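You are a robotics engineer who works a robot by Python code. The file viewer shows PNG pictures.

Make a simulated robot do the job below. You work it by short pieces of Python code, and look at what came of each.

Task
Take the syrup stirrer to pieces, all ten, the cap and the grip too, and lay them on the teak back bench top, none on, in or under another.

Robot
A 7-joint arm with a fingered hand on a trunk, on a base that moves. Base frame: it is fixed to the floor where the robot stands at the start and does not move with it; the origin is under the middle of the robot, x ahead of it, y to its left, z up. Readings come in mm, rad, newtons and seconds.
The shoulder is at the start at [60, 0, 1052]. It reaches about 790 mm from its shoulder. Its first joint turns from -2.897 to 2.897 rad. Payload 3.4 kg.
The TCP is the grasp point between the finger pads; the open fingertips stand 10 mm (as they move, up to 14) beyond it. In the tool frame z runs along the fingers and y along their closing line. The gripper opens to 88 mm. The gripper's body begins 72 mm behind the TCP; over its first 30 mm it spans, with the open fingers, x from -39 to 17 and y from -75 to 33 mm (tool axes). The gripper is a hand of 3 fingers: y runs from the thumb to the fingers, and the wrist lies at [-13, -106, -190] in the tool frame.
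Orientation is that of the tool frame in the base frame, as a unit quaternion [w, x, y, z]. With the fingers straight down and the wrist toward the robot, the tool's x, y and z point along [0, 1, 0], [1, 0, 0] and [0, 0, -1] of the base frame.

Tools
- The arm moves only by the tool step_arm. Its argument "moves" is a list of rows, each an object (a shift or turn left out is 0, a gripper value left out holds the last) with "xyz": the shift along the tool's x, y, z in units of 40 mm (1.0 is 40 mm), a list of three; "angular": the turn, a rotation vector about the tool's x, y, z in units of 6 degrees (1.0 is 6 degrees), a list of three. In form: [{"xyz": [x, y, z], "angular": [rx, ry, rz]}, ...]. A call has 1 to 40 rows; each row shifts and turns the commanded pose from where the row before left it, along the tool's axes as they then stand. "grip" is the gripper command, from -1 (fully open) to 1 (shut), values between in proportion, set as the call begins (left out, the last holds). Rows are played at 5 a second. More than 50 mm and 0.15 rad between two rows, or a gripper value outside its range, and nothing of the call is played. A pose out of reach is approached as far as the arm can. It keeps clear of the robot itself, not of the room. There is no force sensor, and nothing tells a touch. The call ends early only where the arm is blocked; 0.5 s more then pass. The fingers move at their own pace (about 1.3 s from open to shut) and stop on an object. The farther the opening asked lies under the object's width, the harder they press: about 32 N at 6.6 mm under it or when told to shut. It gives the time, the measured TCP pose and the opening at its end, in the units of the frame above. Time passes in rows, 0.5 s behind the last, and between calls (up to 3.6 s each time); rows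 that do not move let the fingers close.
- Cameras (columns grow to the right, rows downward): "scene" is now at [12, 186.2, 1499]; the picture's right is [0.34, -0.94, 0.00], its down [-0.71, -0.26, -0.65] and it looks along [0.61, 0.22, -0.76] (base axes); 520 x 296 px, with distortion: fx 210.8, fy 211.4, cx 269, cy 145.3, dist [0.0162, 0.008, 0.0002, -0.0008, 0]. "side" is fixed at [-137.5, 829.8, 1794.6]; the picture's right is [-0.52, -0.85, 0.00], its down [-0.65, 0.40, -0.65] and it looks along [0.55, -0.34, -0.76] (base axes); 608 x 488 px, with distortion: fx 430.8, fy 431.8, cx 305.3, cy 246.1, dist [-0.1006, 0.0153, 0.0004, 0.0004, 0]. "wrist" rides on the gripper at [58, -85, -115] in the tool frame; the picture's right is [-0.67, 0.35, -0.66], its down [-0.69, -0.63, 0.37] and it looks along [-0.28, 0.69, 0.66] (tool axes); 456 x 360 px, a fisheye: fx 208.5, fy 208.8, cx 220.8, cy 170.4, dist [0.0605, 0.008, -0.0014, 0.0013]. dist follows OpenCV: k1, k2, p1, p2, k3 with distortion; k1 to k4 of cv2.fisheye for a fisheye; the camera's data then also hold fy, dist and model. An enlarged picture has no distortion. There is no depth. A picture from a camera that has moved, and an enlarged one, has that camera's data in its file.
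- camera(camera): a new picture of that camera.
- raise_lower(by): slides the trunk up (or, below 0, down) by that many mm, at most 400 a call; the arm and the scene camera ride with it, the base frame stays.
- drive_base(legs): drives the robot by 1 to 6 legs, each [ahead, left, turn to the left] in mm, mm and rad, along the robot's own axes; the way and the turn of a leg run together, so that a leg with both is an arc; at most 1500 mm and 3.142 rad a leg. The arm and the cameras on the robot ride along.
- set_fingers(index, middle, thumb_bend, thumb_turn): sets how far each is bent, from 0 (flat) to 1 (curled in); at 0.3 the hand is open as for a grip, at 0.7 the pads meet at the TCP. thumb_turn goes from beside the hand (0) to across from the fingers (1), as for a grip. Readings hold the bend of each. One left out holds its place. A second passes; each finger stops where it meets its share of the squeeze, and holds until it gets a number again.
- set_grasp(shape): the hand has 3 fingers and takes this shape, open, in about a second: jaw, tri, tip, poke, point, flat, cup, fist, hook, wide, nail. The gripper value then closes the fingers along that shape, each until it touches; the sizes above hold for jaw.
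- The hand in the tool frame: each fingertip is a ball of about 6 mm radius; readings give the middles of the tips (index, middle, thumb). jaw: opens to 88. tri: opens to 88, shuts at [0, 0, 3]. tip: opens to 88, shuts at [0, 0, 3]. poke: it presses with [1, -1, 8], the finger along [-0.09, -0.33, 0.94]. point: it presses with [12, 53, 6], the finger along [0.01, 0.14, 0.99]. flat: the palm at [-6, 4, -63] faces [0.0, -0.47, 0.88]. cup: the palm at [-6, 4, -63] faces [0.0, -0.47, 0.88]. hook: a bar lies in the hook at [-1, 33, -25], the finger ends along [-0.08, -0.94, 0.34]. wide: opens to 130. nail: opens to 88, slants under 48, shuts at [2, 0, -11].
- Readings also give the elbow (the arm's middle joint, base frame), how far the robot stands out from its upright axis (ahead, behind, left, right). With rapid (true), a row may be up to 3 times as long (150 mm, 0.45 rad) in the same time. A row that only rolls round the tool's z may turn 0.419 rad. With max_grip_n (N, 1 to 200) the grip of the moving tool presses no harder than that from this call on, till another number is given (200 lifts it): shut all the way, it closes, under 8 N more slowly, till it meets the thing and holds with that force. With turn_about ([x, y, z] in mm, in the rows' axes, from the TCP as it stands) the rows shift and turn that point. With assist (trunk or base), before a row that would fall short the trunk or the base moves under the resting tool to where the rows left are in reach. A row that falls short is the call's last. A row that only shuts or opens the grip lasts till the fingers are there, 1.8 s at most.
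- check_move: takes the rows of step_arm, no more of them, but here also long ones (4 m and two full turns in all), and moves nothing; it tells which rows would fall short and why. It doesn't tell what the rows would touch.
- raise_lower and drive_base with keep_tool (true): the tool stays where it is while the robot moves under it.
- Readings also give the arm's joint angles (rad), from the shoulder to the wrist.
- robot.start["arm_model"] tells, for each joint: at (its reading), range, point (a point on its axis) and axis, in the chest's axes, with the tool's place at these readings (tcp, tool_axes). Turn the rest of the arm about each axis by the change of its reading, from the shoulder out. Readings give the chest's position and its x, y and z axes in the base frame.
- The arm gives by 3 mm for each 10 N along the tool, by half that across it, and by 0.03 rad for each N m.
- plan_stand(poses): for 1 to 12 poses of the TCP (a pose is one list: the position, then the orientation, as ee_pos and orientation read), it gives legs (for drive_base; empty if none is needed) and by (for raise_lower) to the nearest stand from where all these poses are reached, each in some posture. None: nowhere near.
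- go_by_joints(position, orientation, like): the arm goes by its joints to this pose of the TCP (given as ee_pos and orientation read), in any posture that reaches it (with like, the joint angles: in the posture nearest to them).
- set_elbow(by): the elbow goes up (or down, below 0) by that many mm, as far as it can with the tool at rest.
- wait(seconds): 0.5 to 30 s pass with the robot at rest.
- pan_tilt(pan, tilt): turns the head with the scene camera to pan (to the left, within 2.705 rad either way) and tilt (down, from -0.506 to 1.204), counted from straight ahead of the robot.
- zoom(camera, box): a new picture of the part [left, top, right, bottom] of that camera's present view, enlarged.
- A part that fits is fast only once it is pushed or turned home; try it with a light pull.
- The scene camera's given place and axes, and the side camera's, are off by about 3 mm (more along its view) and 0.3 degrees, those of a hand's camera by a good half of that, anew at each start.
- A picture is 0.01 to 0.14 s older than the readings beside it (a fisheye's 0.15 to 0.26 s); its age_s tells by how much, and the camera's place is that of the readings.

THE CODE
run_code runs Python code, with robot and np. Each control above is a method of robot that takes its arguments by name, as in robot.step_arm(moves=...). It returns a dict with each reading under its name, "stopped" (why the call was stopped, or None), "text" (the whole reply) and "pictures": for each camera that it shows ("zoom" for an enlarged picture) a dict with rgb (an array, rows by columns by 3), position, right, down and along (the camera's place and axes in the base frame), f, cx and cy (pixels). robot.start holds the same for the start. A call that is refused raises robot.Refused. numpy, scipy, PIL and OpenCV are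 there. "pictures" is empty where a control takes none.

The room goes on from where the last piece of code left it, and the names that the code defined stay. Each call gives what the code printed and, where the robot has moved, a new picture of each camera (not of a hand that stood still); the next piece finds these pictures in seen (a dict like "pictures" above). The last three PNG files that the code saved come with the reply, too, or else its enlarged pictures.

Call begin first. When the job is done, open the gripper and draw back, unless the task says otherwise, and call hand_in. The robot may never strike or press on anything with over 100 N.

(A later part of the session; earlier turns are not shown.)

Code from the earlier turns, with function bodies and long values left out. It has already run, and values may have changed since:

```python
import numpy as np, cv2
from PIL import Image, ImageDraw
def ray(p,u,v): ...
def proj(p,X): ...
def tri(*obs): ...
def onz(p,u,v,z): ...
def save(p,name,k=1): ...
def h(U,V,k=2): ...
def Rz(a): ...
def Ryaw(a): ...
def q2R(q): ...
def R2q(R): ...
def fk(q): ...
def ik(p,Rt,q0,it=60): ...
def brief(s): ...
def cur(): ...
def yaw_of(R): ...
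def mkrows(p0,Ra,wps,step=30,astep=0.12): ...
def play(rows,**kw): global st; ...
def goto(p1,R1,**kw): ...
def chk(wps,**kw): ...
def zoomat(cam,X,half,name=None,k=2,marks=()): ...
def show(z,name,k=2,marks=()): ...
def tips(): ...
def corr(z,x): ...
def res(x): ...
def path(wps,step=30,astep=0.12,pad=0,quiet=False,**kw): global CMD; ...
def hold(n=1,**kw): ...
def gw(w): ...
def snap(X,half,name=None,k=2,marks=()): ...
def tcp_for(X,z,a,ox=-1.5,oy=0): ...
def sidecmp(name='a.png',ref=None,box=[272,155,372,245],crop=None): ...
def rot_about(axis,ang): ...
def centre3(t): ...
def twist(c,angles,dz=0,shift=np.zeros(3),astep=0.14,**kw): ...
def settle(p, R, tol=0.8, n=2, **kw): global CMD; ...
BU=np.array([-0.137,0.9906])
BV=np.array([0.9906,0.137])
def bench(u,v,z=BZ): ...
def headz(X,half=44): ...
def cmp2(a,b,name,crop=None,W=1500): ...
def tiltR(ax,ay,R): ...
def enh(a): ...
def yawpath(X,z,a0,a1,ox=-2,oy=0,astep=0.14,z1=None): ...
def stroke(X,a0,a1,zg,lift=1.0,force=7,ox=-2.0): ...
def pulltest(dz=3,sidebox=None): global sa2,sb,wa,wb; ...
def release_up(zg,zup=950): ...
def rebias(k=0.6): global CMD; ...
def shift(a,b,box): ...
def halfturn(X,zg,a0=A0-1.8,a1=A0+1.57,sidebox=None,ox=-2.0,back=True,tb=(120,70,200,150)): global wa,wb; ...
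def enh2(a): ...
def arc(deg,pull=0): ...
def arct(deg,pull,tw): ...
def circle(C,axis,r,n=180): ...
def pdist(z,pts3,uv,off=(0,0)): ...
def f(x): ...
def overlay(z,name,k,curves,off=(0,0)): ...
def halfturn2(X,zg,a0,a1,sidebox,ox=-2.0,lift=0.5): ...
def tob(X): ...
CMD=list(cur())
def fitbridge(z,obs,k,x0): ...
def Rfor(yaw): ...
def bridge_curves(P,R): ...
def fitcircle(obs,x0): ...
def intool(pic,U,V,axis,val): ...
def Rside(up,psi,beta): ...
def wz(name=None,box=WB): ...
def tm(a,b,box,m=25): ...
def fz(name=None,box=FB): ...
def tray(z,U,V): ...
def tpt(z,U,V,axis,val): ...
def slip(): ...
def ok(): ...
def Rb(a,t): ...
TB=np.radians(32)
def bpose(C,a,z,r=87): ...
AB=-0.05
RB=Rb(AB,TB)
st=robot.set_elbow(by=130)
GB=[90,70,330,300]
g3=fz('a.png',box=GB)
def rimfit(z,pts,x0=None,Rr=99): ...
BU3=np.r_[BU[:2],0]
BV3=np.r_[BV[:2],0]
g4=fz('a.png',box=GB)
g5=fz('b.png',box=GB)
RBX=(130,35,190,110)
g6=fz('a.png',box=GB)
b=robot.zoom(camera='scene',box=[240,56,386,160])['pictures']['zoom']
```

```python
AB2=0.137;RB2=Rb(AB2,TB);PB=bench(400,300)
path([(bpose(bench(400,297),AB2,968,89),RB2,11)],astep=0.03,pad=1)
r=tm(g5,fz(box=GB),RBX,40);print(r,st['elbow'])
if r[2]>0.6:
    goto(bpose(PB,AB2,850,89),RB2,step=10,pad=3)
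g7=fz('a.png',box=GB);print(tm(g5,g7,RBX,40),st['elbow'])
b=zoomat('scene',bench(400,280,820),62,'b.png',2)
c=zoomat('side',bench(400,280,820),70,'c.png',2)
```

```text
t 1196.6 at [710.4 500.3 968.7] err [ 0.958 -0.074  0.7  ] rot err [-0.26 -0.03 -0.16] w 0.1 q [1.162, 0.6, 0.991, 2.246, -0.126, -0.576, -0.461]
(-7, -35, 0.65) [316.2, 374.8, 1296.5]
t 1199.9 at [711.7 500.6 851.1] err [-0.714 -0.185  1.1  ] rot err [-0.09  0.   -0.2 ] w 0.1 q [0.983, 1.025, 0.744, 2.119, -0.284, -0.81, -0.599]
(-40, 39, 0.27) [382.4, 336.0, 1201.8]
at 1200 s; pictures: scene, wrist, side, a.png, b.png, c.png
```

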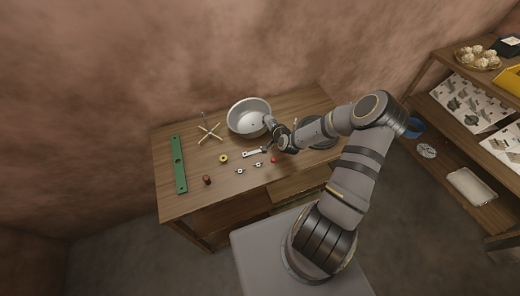

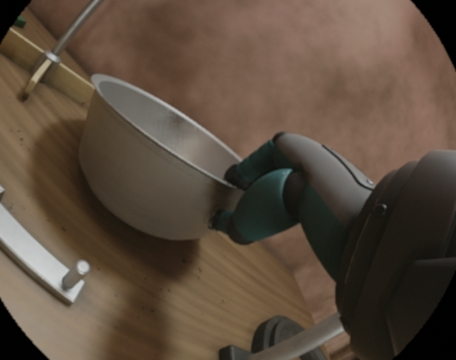

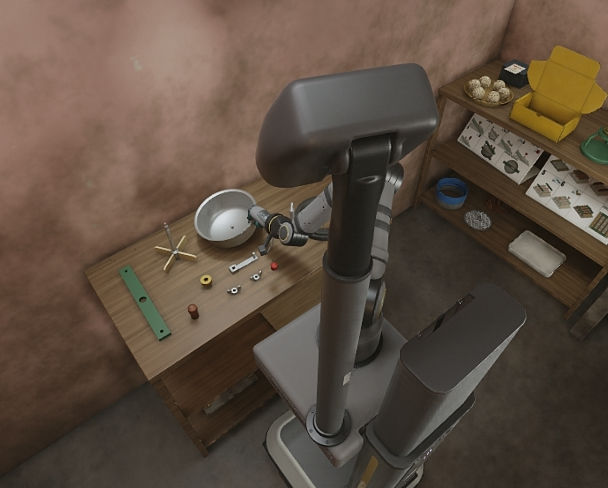

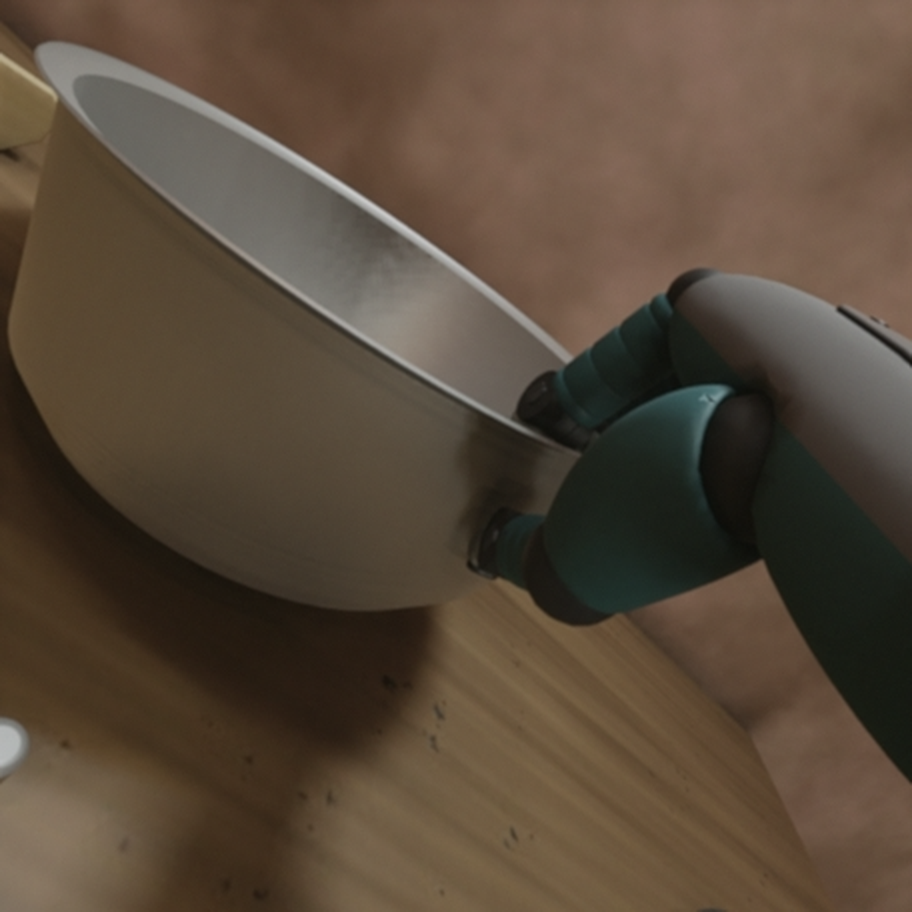

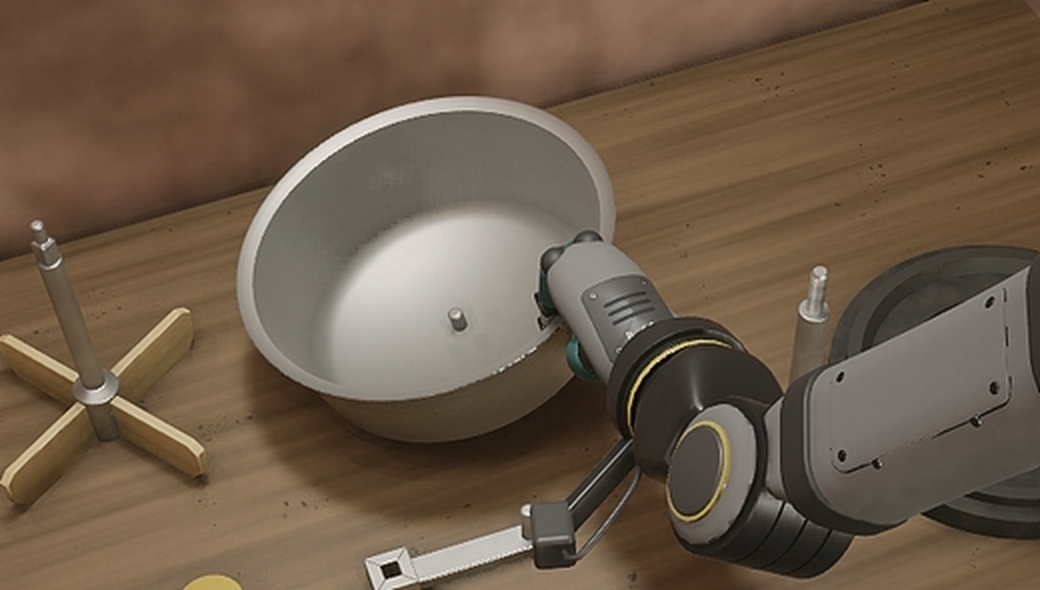

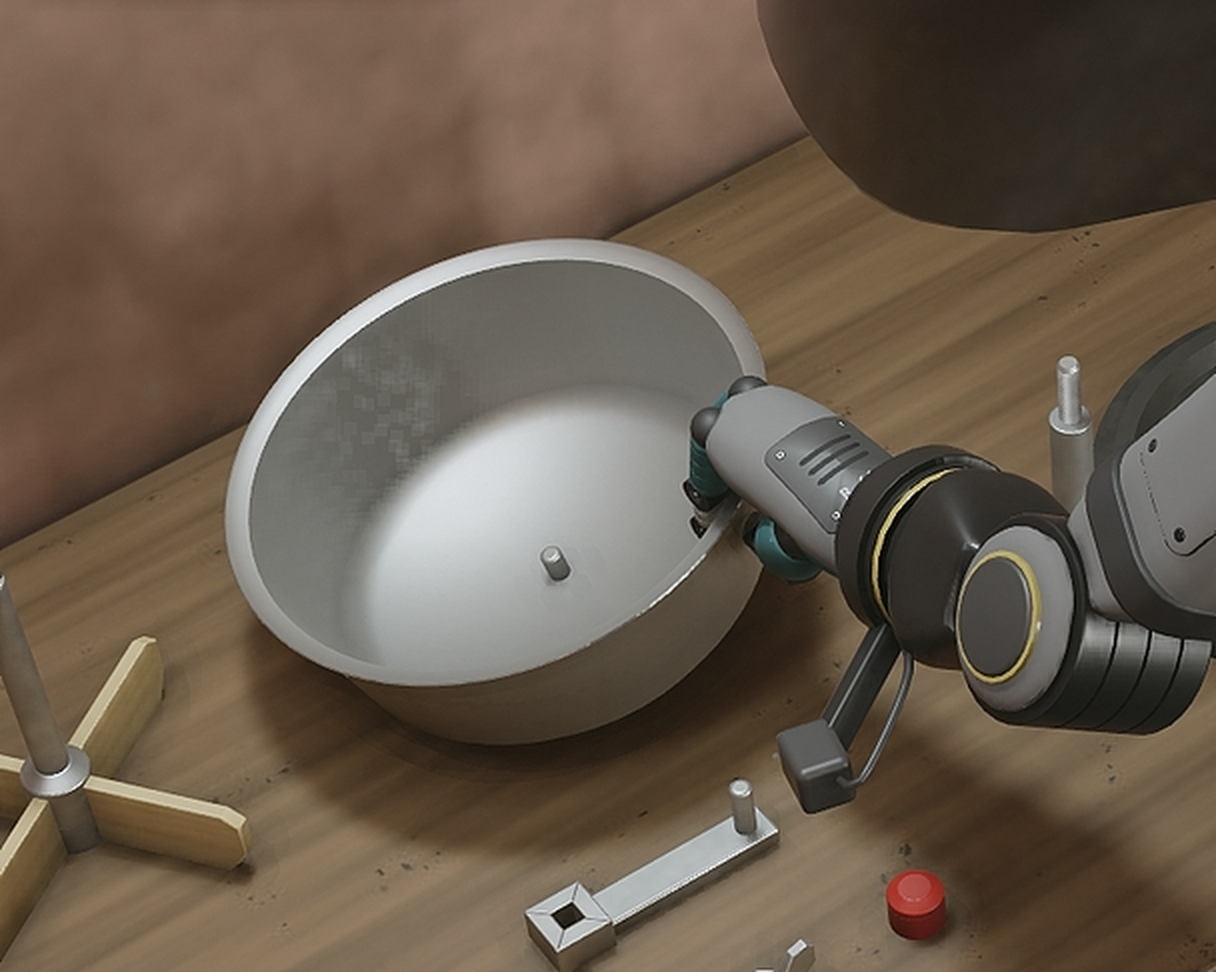

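```python
pts=[(35,55),(48,42),(90,48),(200,98),(300,155),(420,235),(520,313),(565,355),(58,97),(130,172),(220,247),(330,322),(440,390),(520,432),(570,453)]
p,R=cur()
x,cst=rimfit(g7,pts,x0=np.r_[bench(440,290,868),0,0.2])
print(x,cst,tob(x[:3]),np.degrees(np.arctan(np.hypot(x[3],x[4]))))
n=np.array([x[3],x[4],1]);n/=np.linalg.norm(n)
bot=circle(x[:3]-70*n,n,78);i=bot[:,2].argmin();print('lowest',tob(bot[i]),'bottom centre',tob(x[:3]-70*n),'tcp',tob(p))
overlay(c,'c.png',2,[circle(x[:3],n,99),bot])
```

```text
[776.162 561.217 867.185   0.003   0.214] 1.1483297485290125 [451.191 282.443 867.185] 12.058398713311092
lowest [512.301 290.663 782.437] bottom centre [436.739 280.212 798.73 ] tcp [399.976 210.282 851.1  ]
at 1200 s; pictures: c.png
```

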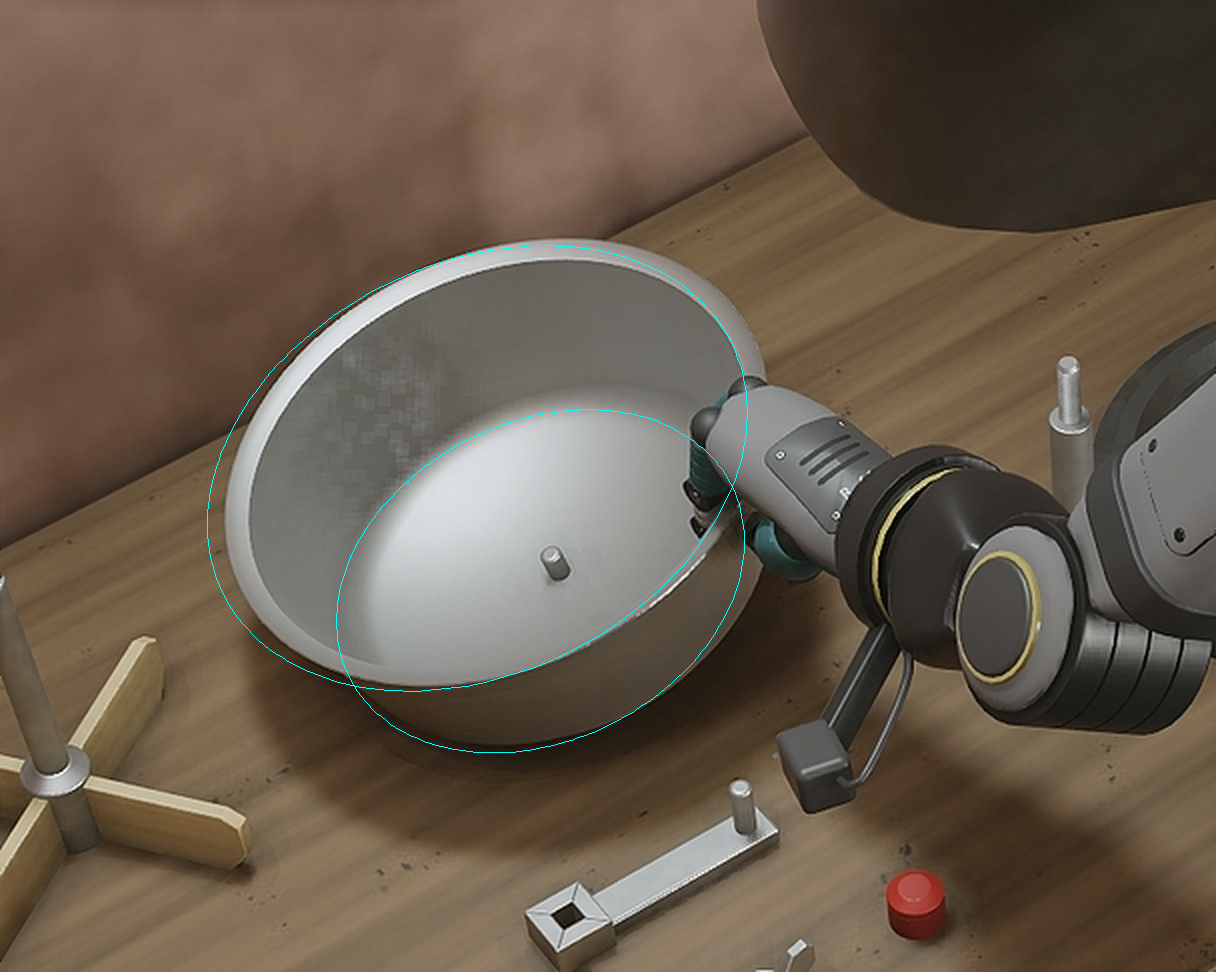

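```python
path([(bench(394,212,837),RB2,4),(bench(387,214,827),RB2,3)],pad=3)
g8=fz('a.png',box=[70,60,310,290])
c=zoomat('side',bench(420,280,820),70,'c.png',2)
```

```text
t 1202.6 at [717.8 487.6 827. ] err [ 0.631 -0.68   0.   ] rot err [-0.36  0.14 -0.44] w 0.1 q [0.984, 1.11, 0.707, 2.047, -0.351, -0.805, -0.595]
at 1203 s; pictures: scene, wrist, side, a.png, c.png
```

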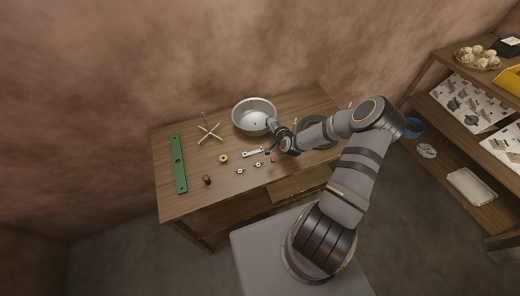

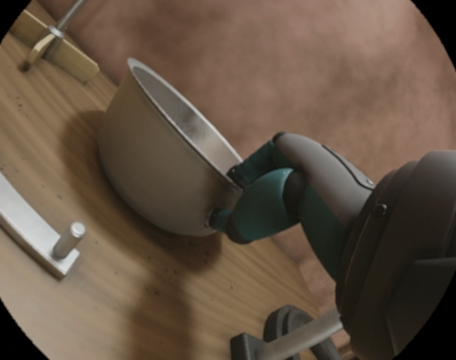

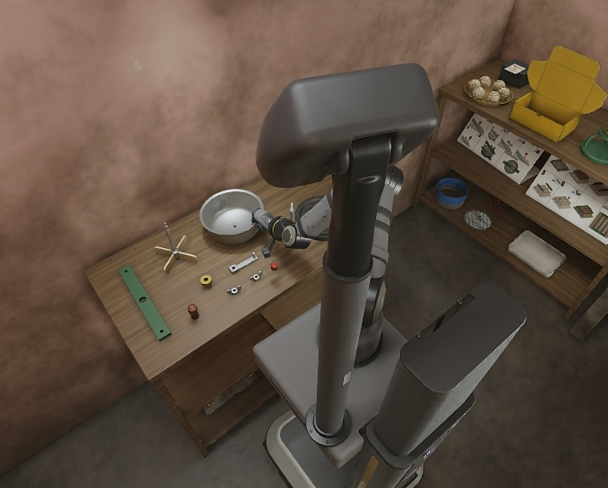

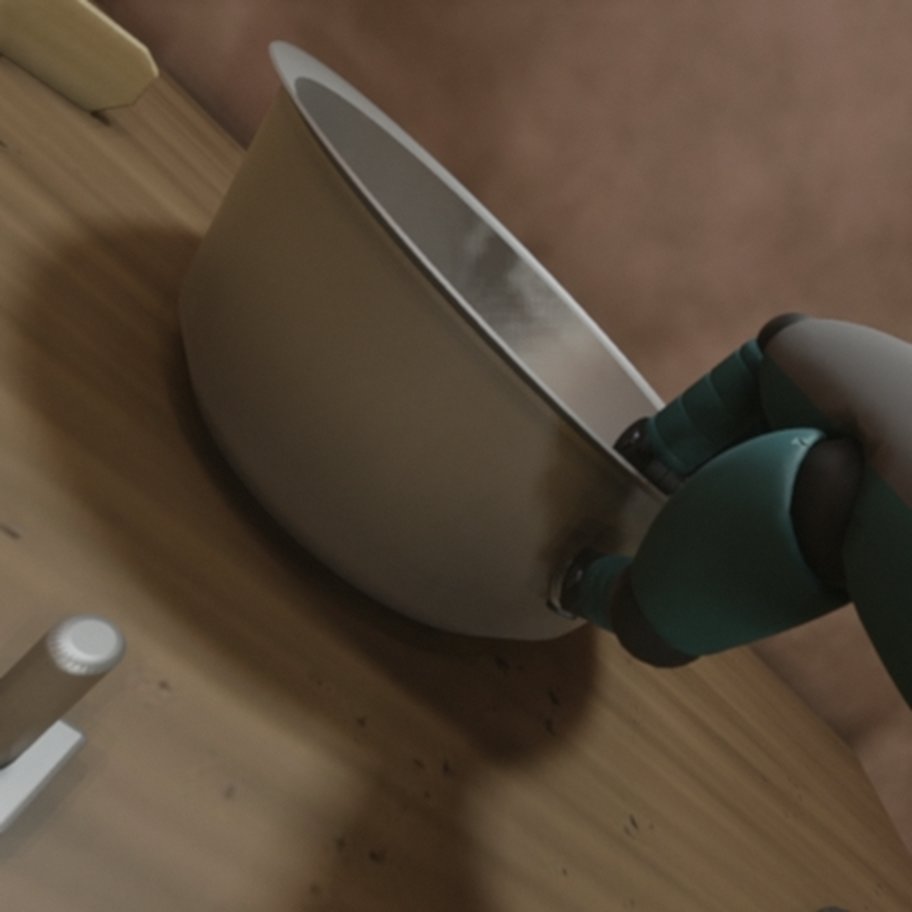

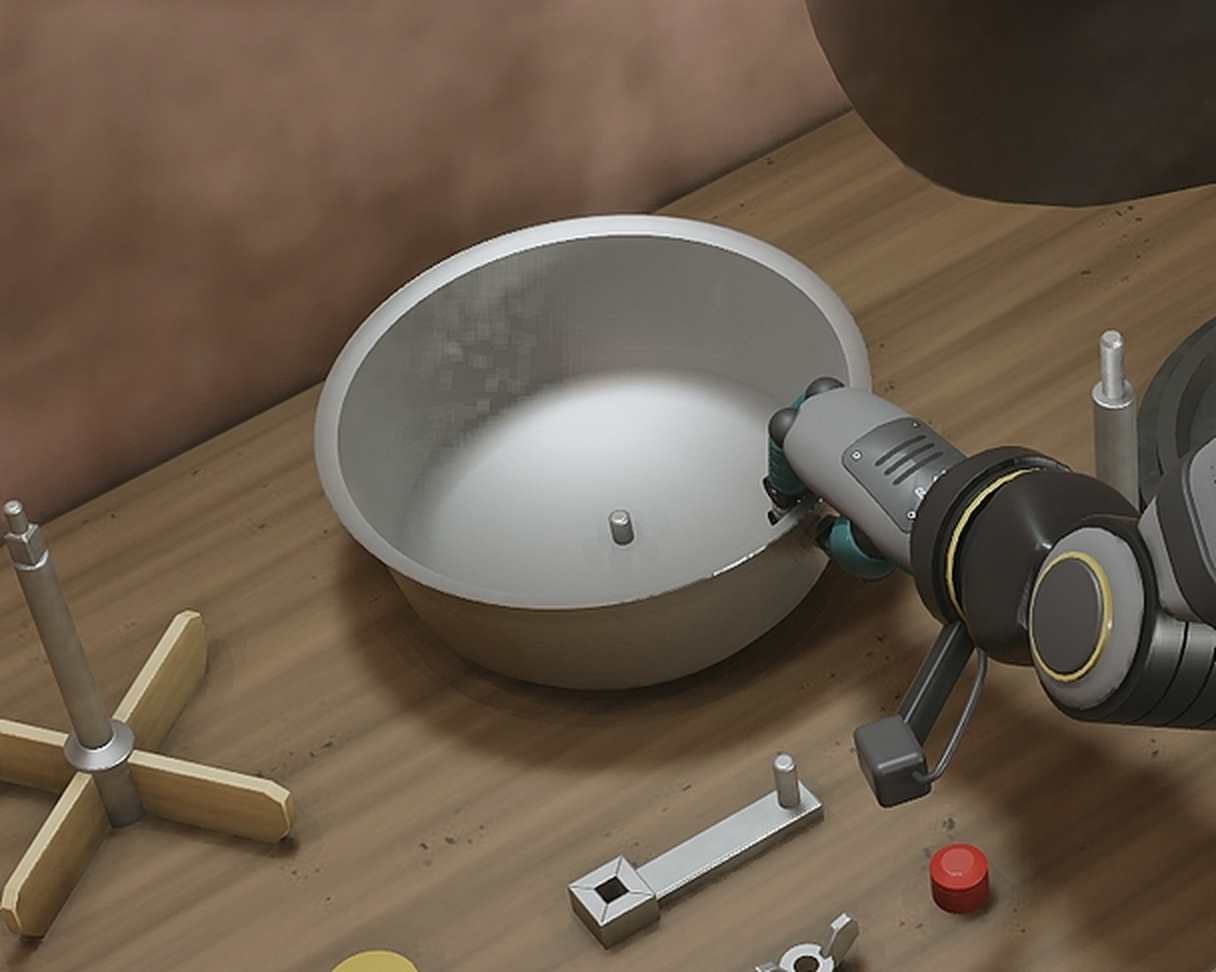

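```python
pts=[(270,50),(278,41),(310,56),(400,125),(500,220),(590,318),(660,400),(290,95),(340,168),(420,267),(510,365),(600,450),(660,497)]
x,cst=rimfit(g8,pts,x0=np.r_[bench(425,290,853),0,0.02])
n=np.array([x[3],x[4],1]);n/=np.linalg.norm(n)
print(x,cst,tob(x[:3]),np.degrees(np.arctan(np.hypot(x[3],x[4]))))
bot=circle(x[:3]-71*n,n,78);print('lowest',tob(bot[bot[:,2].argmin()]),'highest',tob(bot[bot[:,2].argmax()]))
```

```text
[789.257 534.789 855.43    0.001   0.022] 1.2896051244833586 [423.218 291.794 855.43 ] 1.2405550333620545
lowest [498.532 304.905 782.758] highest [345.126 276.782 786.136]
at 1203 s; pictures: none, as the robot has not moved
```

```python
goto(CMD[0]+np.array([0,0,-3.]),RB2,step=2,pad=2)
hold(4,grip=1,max_grip_n=8)
hold(4,grip=gw(44),max_grip_n=8)
g9=fz('a.png',box=[70,60,310,290])
out=-0.42*BU3-0.91*BV3
goto(CMD[0]+np.array([0,0,70.])+15*out,RB2,step=8,pad=1)
goto(CMD[0]+np.array([0,0,110.]),RB2,step=20,pad=2)
c=zoomat('side',bench(420,280,820),80,'c.png',2)
```

```text
t 1203.5 at [717.5 486.3 824.5] err [ 0.331 -1.98   0.5  ] rot err [-0.21  0.15 -0.4 ] w 0.1 q [0.981, 1.124, 0.7, 2.04, -0.36, -0.81, -0.593]
t 1205.0 at [716.6 487.4 826.2] err [-0.569 -0.88   2.2  ] w 0.1 tips [[5.0, 1.2, 2.5], [-10.3, 7.5, 4.2], [-3.4, -7.4, 2.4]] None
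t 1207.1 at [718.1 486.9 823.6] err [ 0.931 -1.38  -0.4  ] w 43.4 tips [[5.4, 28.1, 2.7], [-9.6, 27.9, 3.6], [0.2, -29.4, 1.6]] None
t 1209.5 at [703.9 479.3 895.2] err [-0.611 -0.869  1.2  ] rot err [-0.09  0.   -0.2 ] w 43.4 q [1.11, 0.869, 0.826, 2.196, -0.293, -0.714, -0.536]
t 1211.2 at [ 704.7  479.  1003.8] err [ 0.189 -1.169 -0.2  ] rot err [-0.09  0.   -0.2 ] w 43.4 q [1.347, 0.506, 1.127, 2.248, -0.216, -0.456, -0.339]
at 1211 s; pictures: scene, wrist, side, a.png, c.png
```

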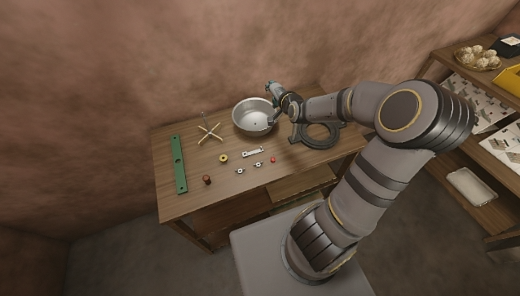

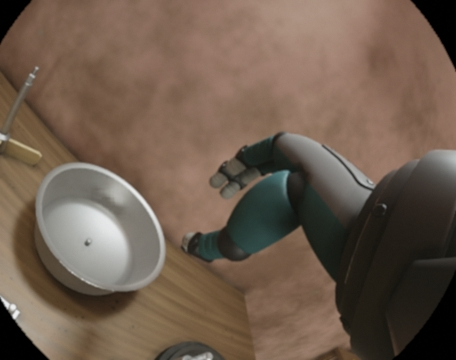

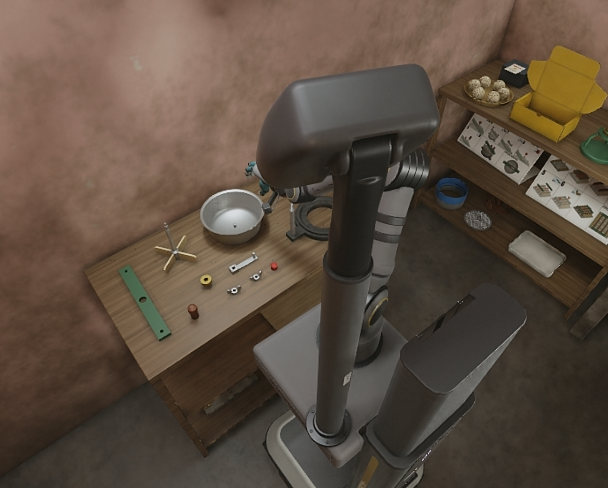

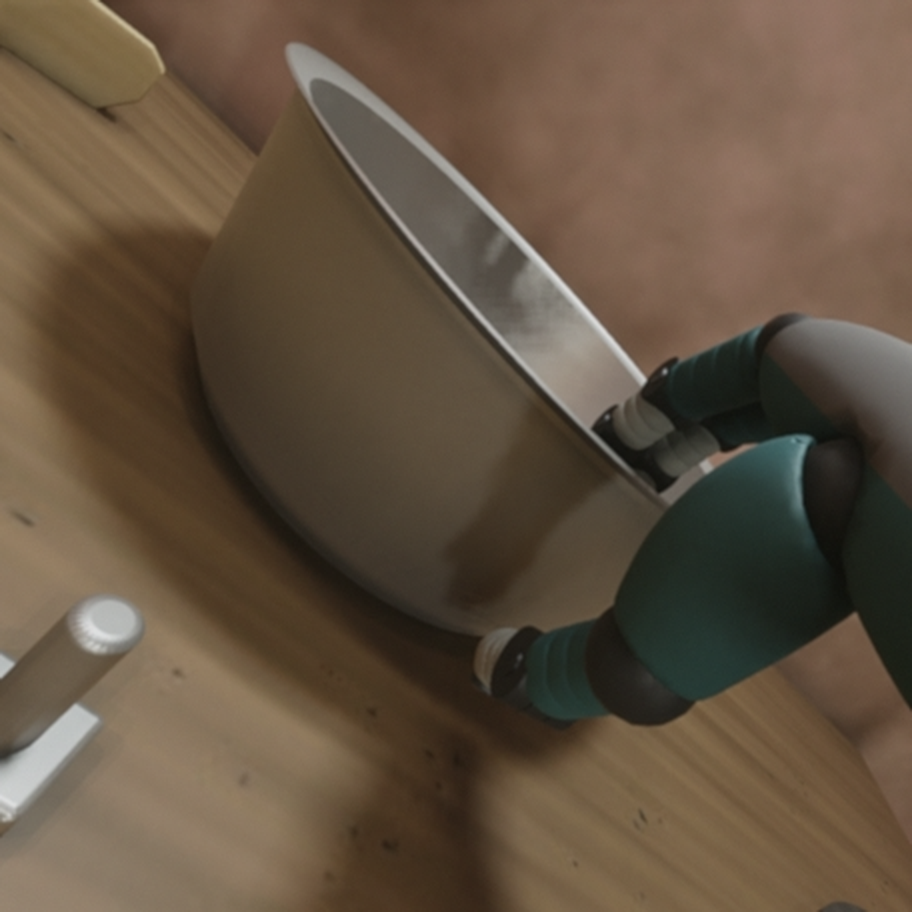

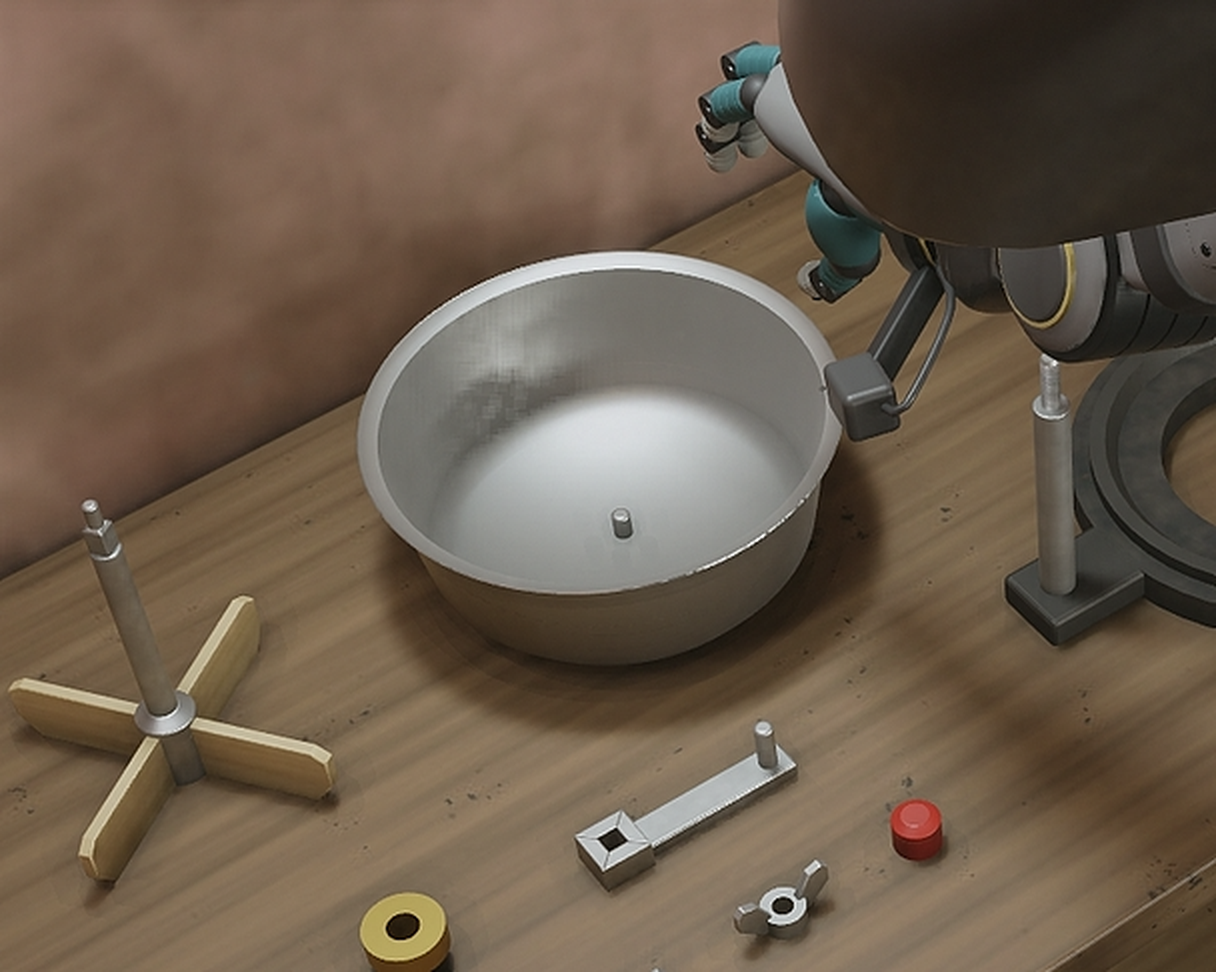

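```python
wps=[(bench(330,140,1120),Rb(0.0,0.35))]
chk(wps)
path(wps,step=25,astep=0.08,pad=2,grip=-1)
st=robot.wait(seconds=3)
b=robot.zoom(camera='scene',box=[140,76,380,228])['pictures']['zoom'];save(b,'a.png',2)
c=robot.zoom(camera='side',box=[80,170,340,385])['pictures']['zoom'];save(c,'b.png',2)
ims=[]
for pan in (1.2,2.5,-2.5,-1.3):
    r=robot.pan_tilt(pan=pan,tilt=0.55);ims.append(robot.camera(camera='scene')['pictures']['scene']['rgb'])
st=robot.pan_tilt(pan=-0.1,tilt=0.95)
Image.fromarray(np.vstack([np.hstack(ims[:2]),np.hstack(ims[2:])])).save('c.png')
```

```text
every row is in reach
fingertips at the last pose, as now bent (base frame): [[679.0, 427.0, 1128.0], [679.0, 413.0, 1127.0], [625.0, 421.0, 1110.0]]
t 1213.0 at [ 649.7  422.6 1121.1] err [-1.974  0.922  1.1  ] rot err [-0.18  0.09 -0.36] w 83.2 q [2.416, 0.361, 2.145, 2.145, -0.258, 0.223, -0.073]
at 1228 s; pictures: scene, wrist, side, a.png, b.png, c.png
```

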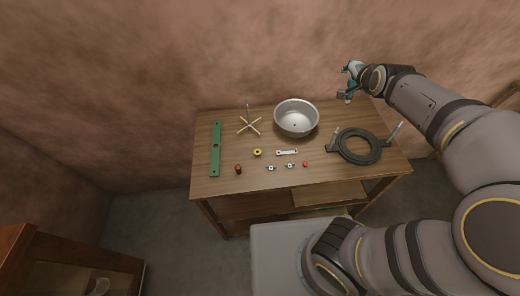

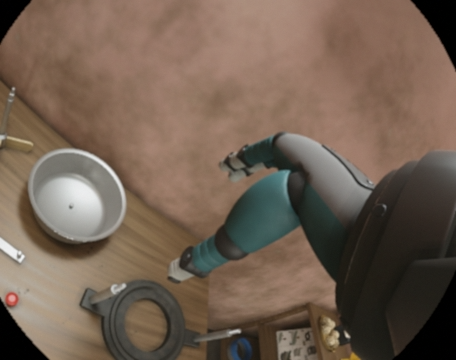

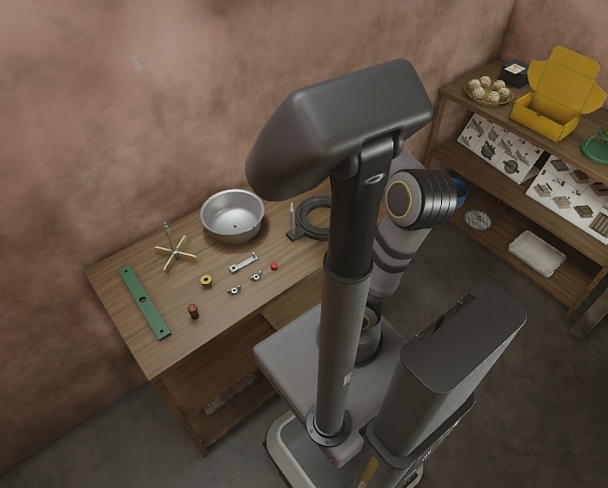

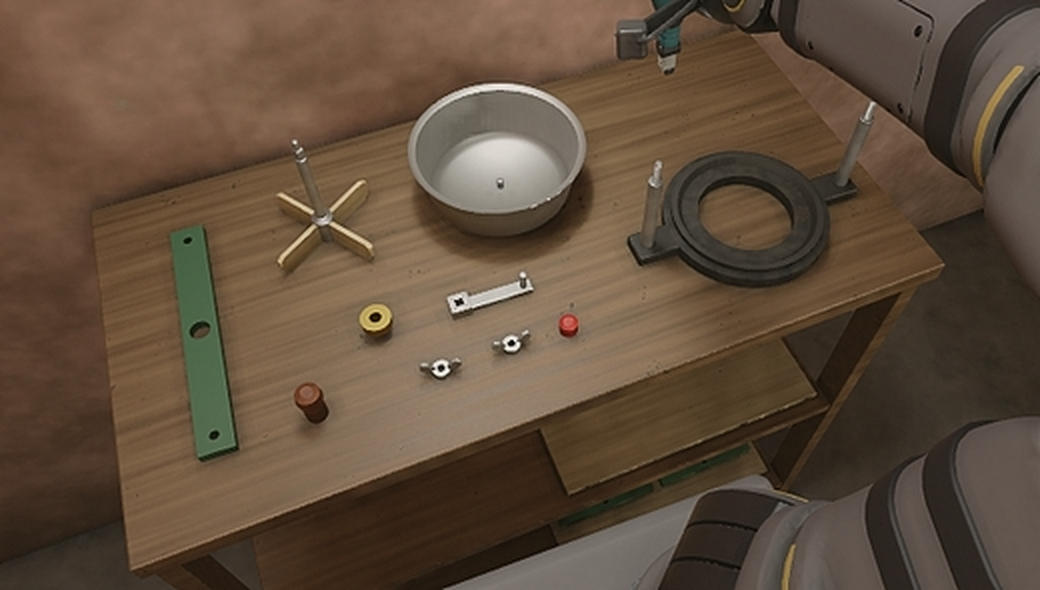

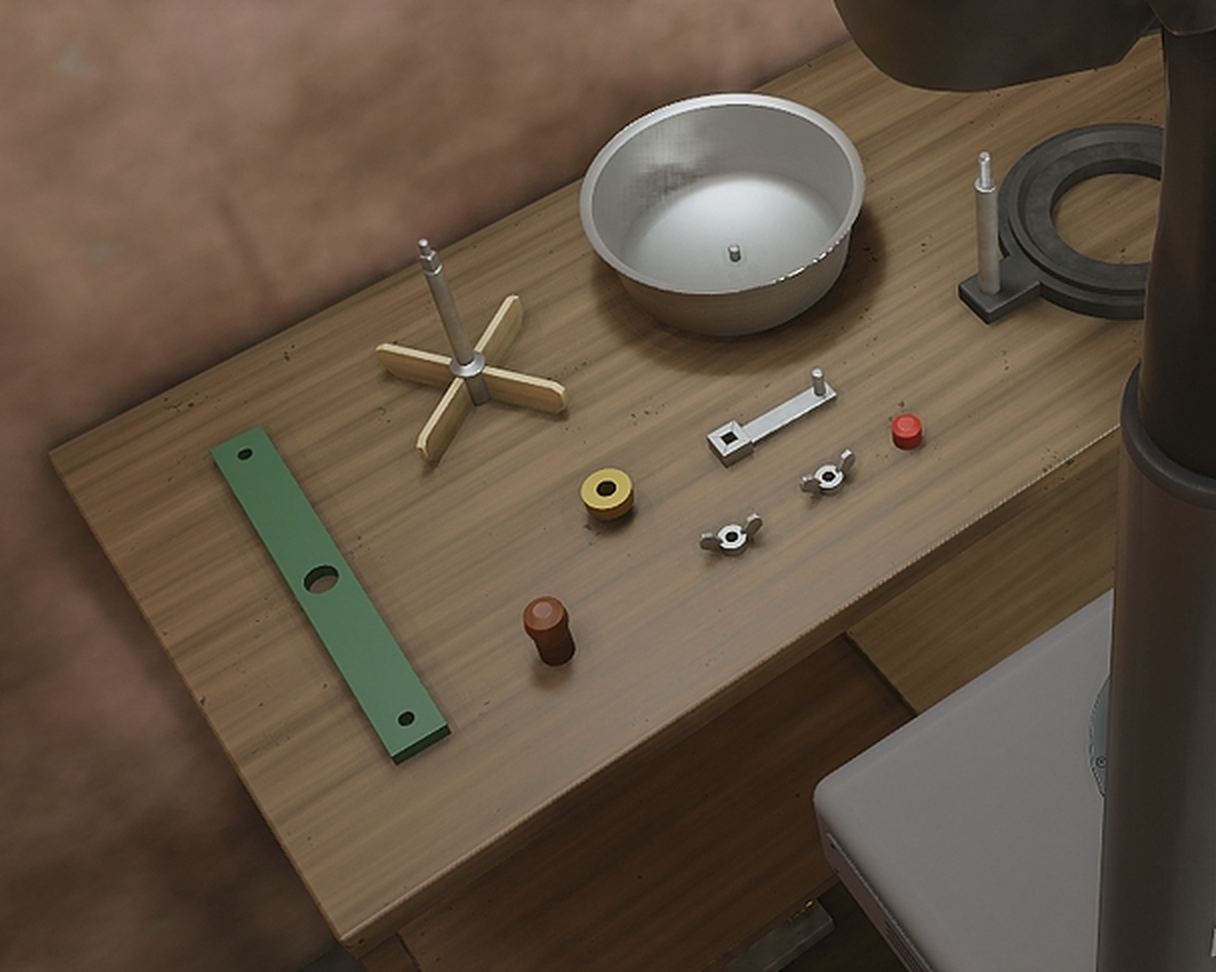

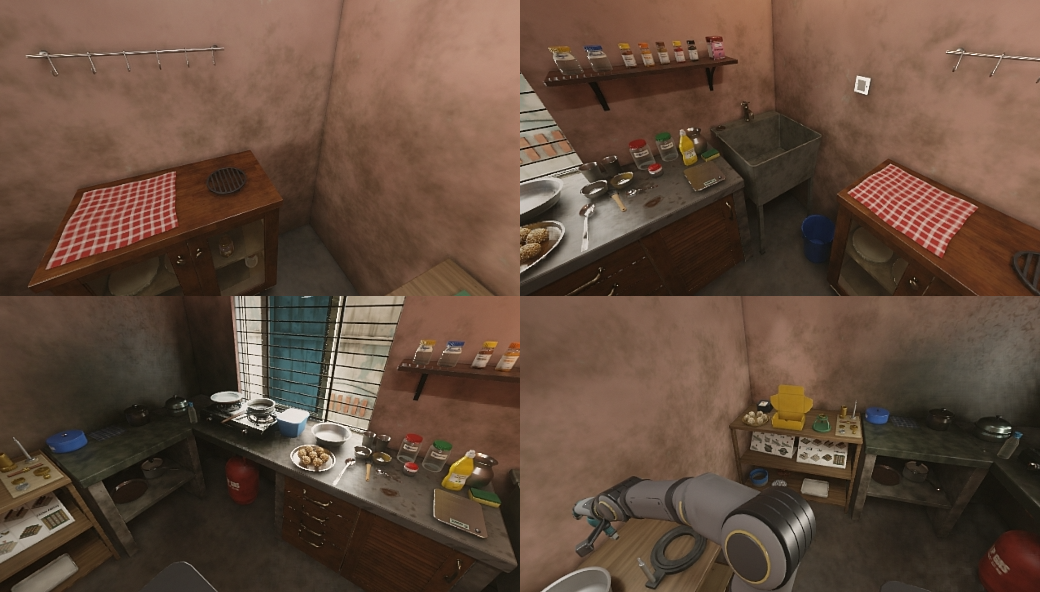

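Request:
hand_in()

```text
Handed in.
```

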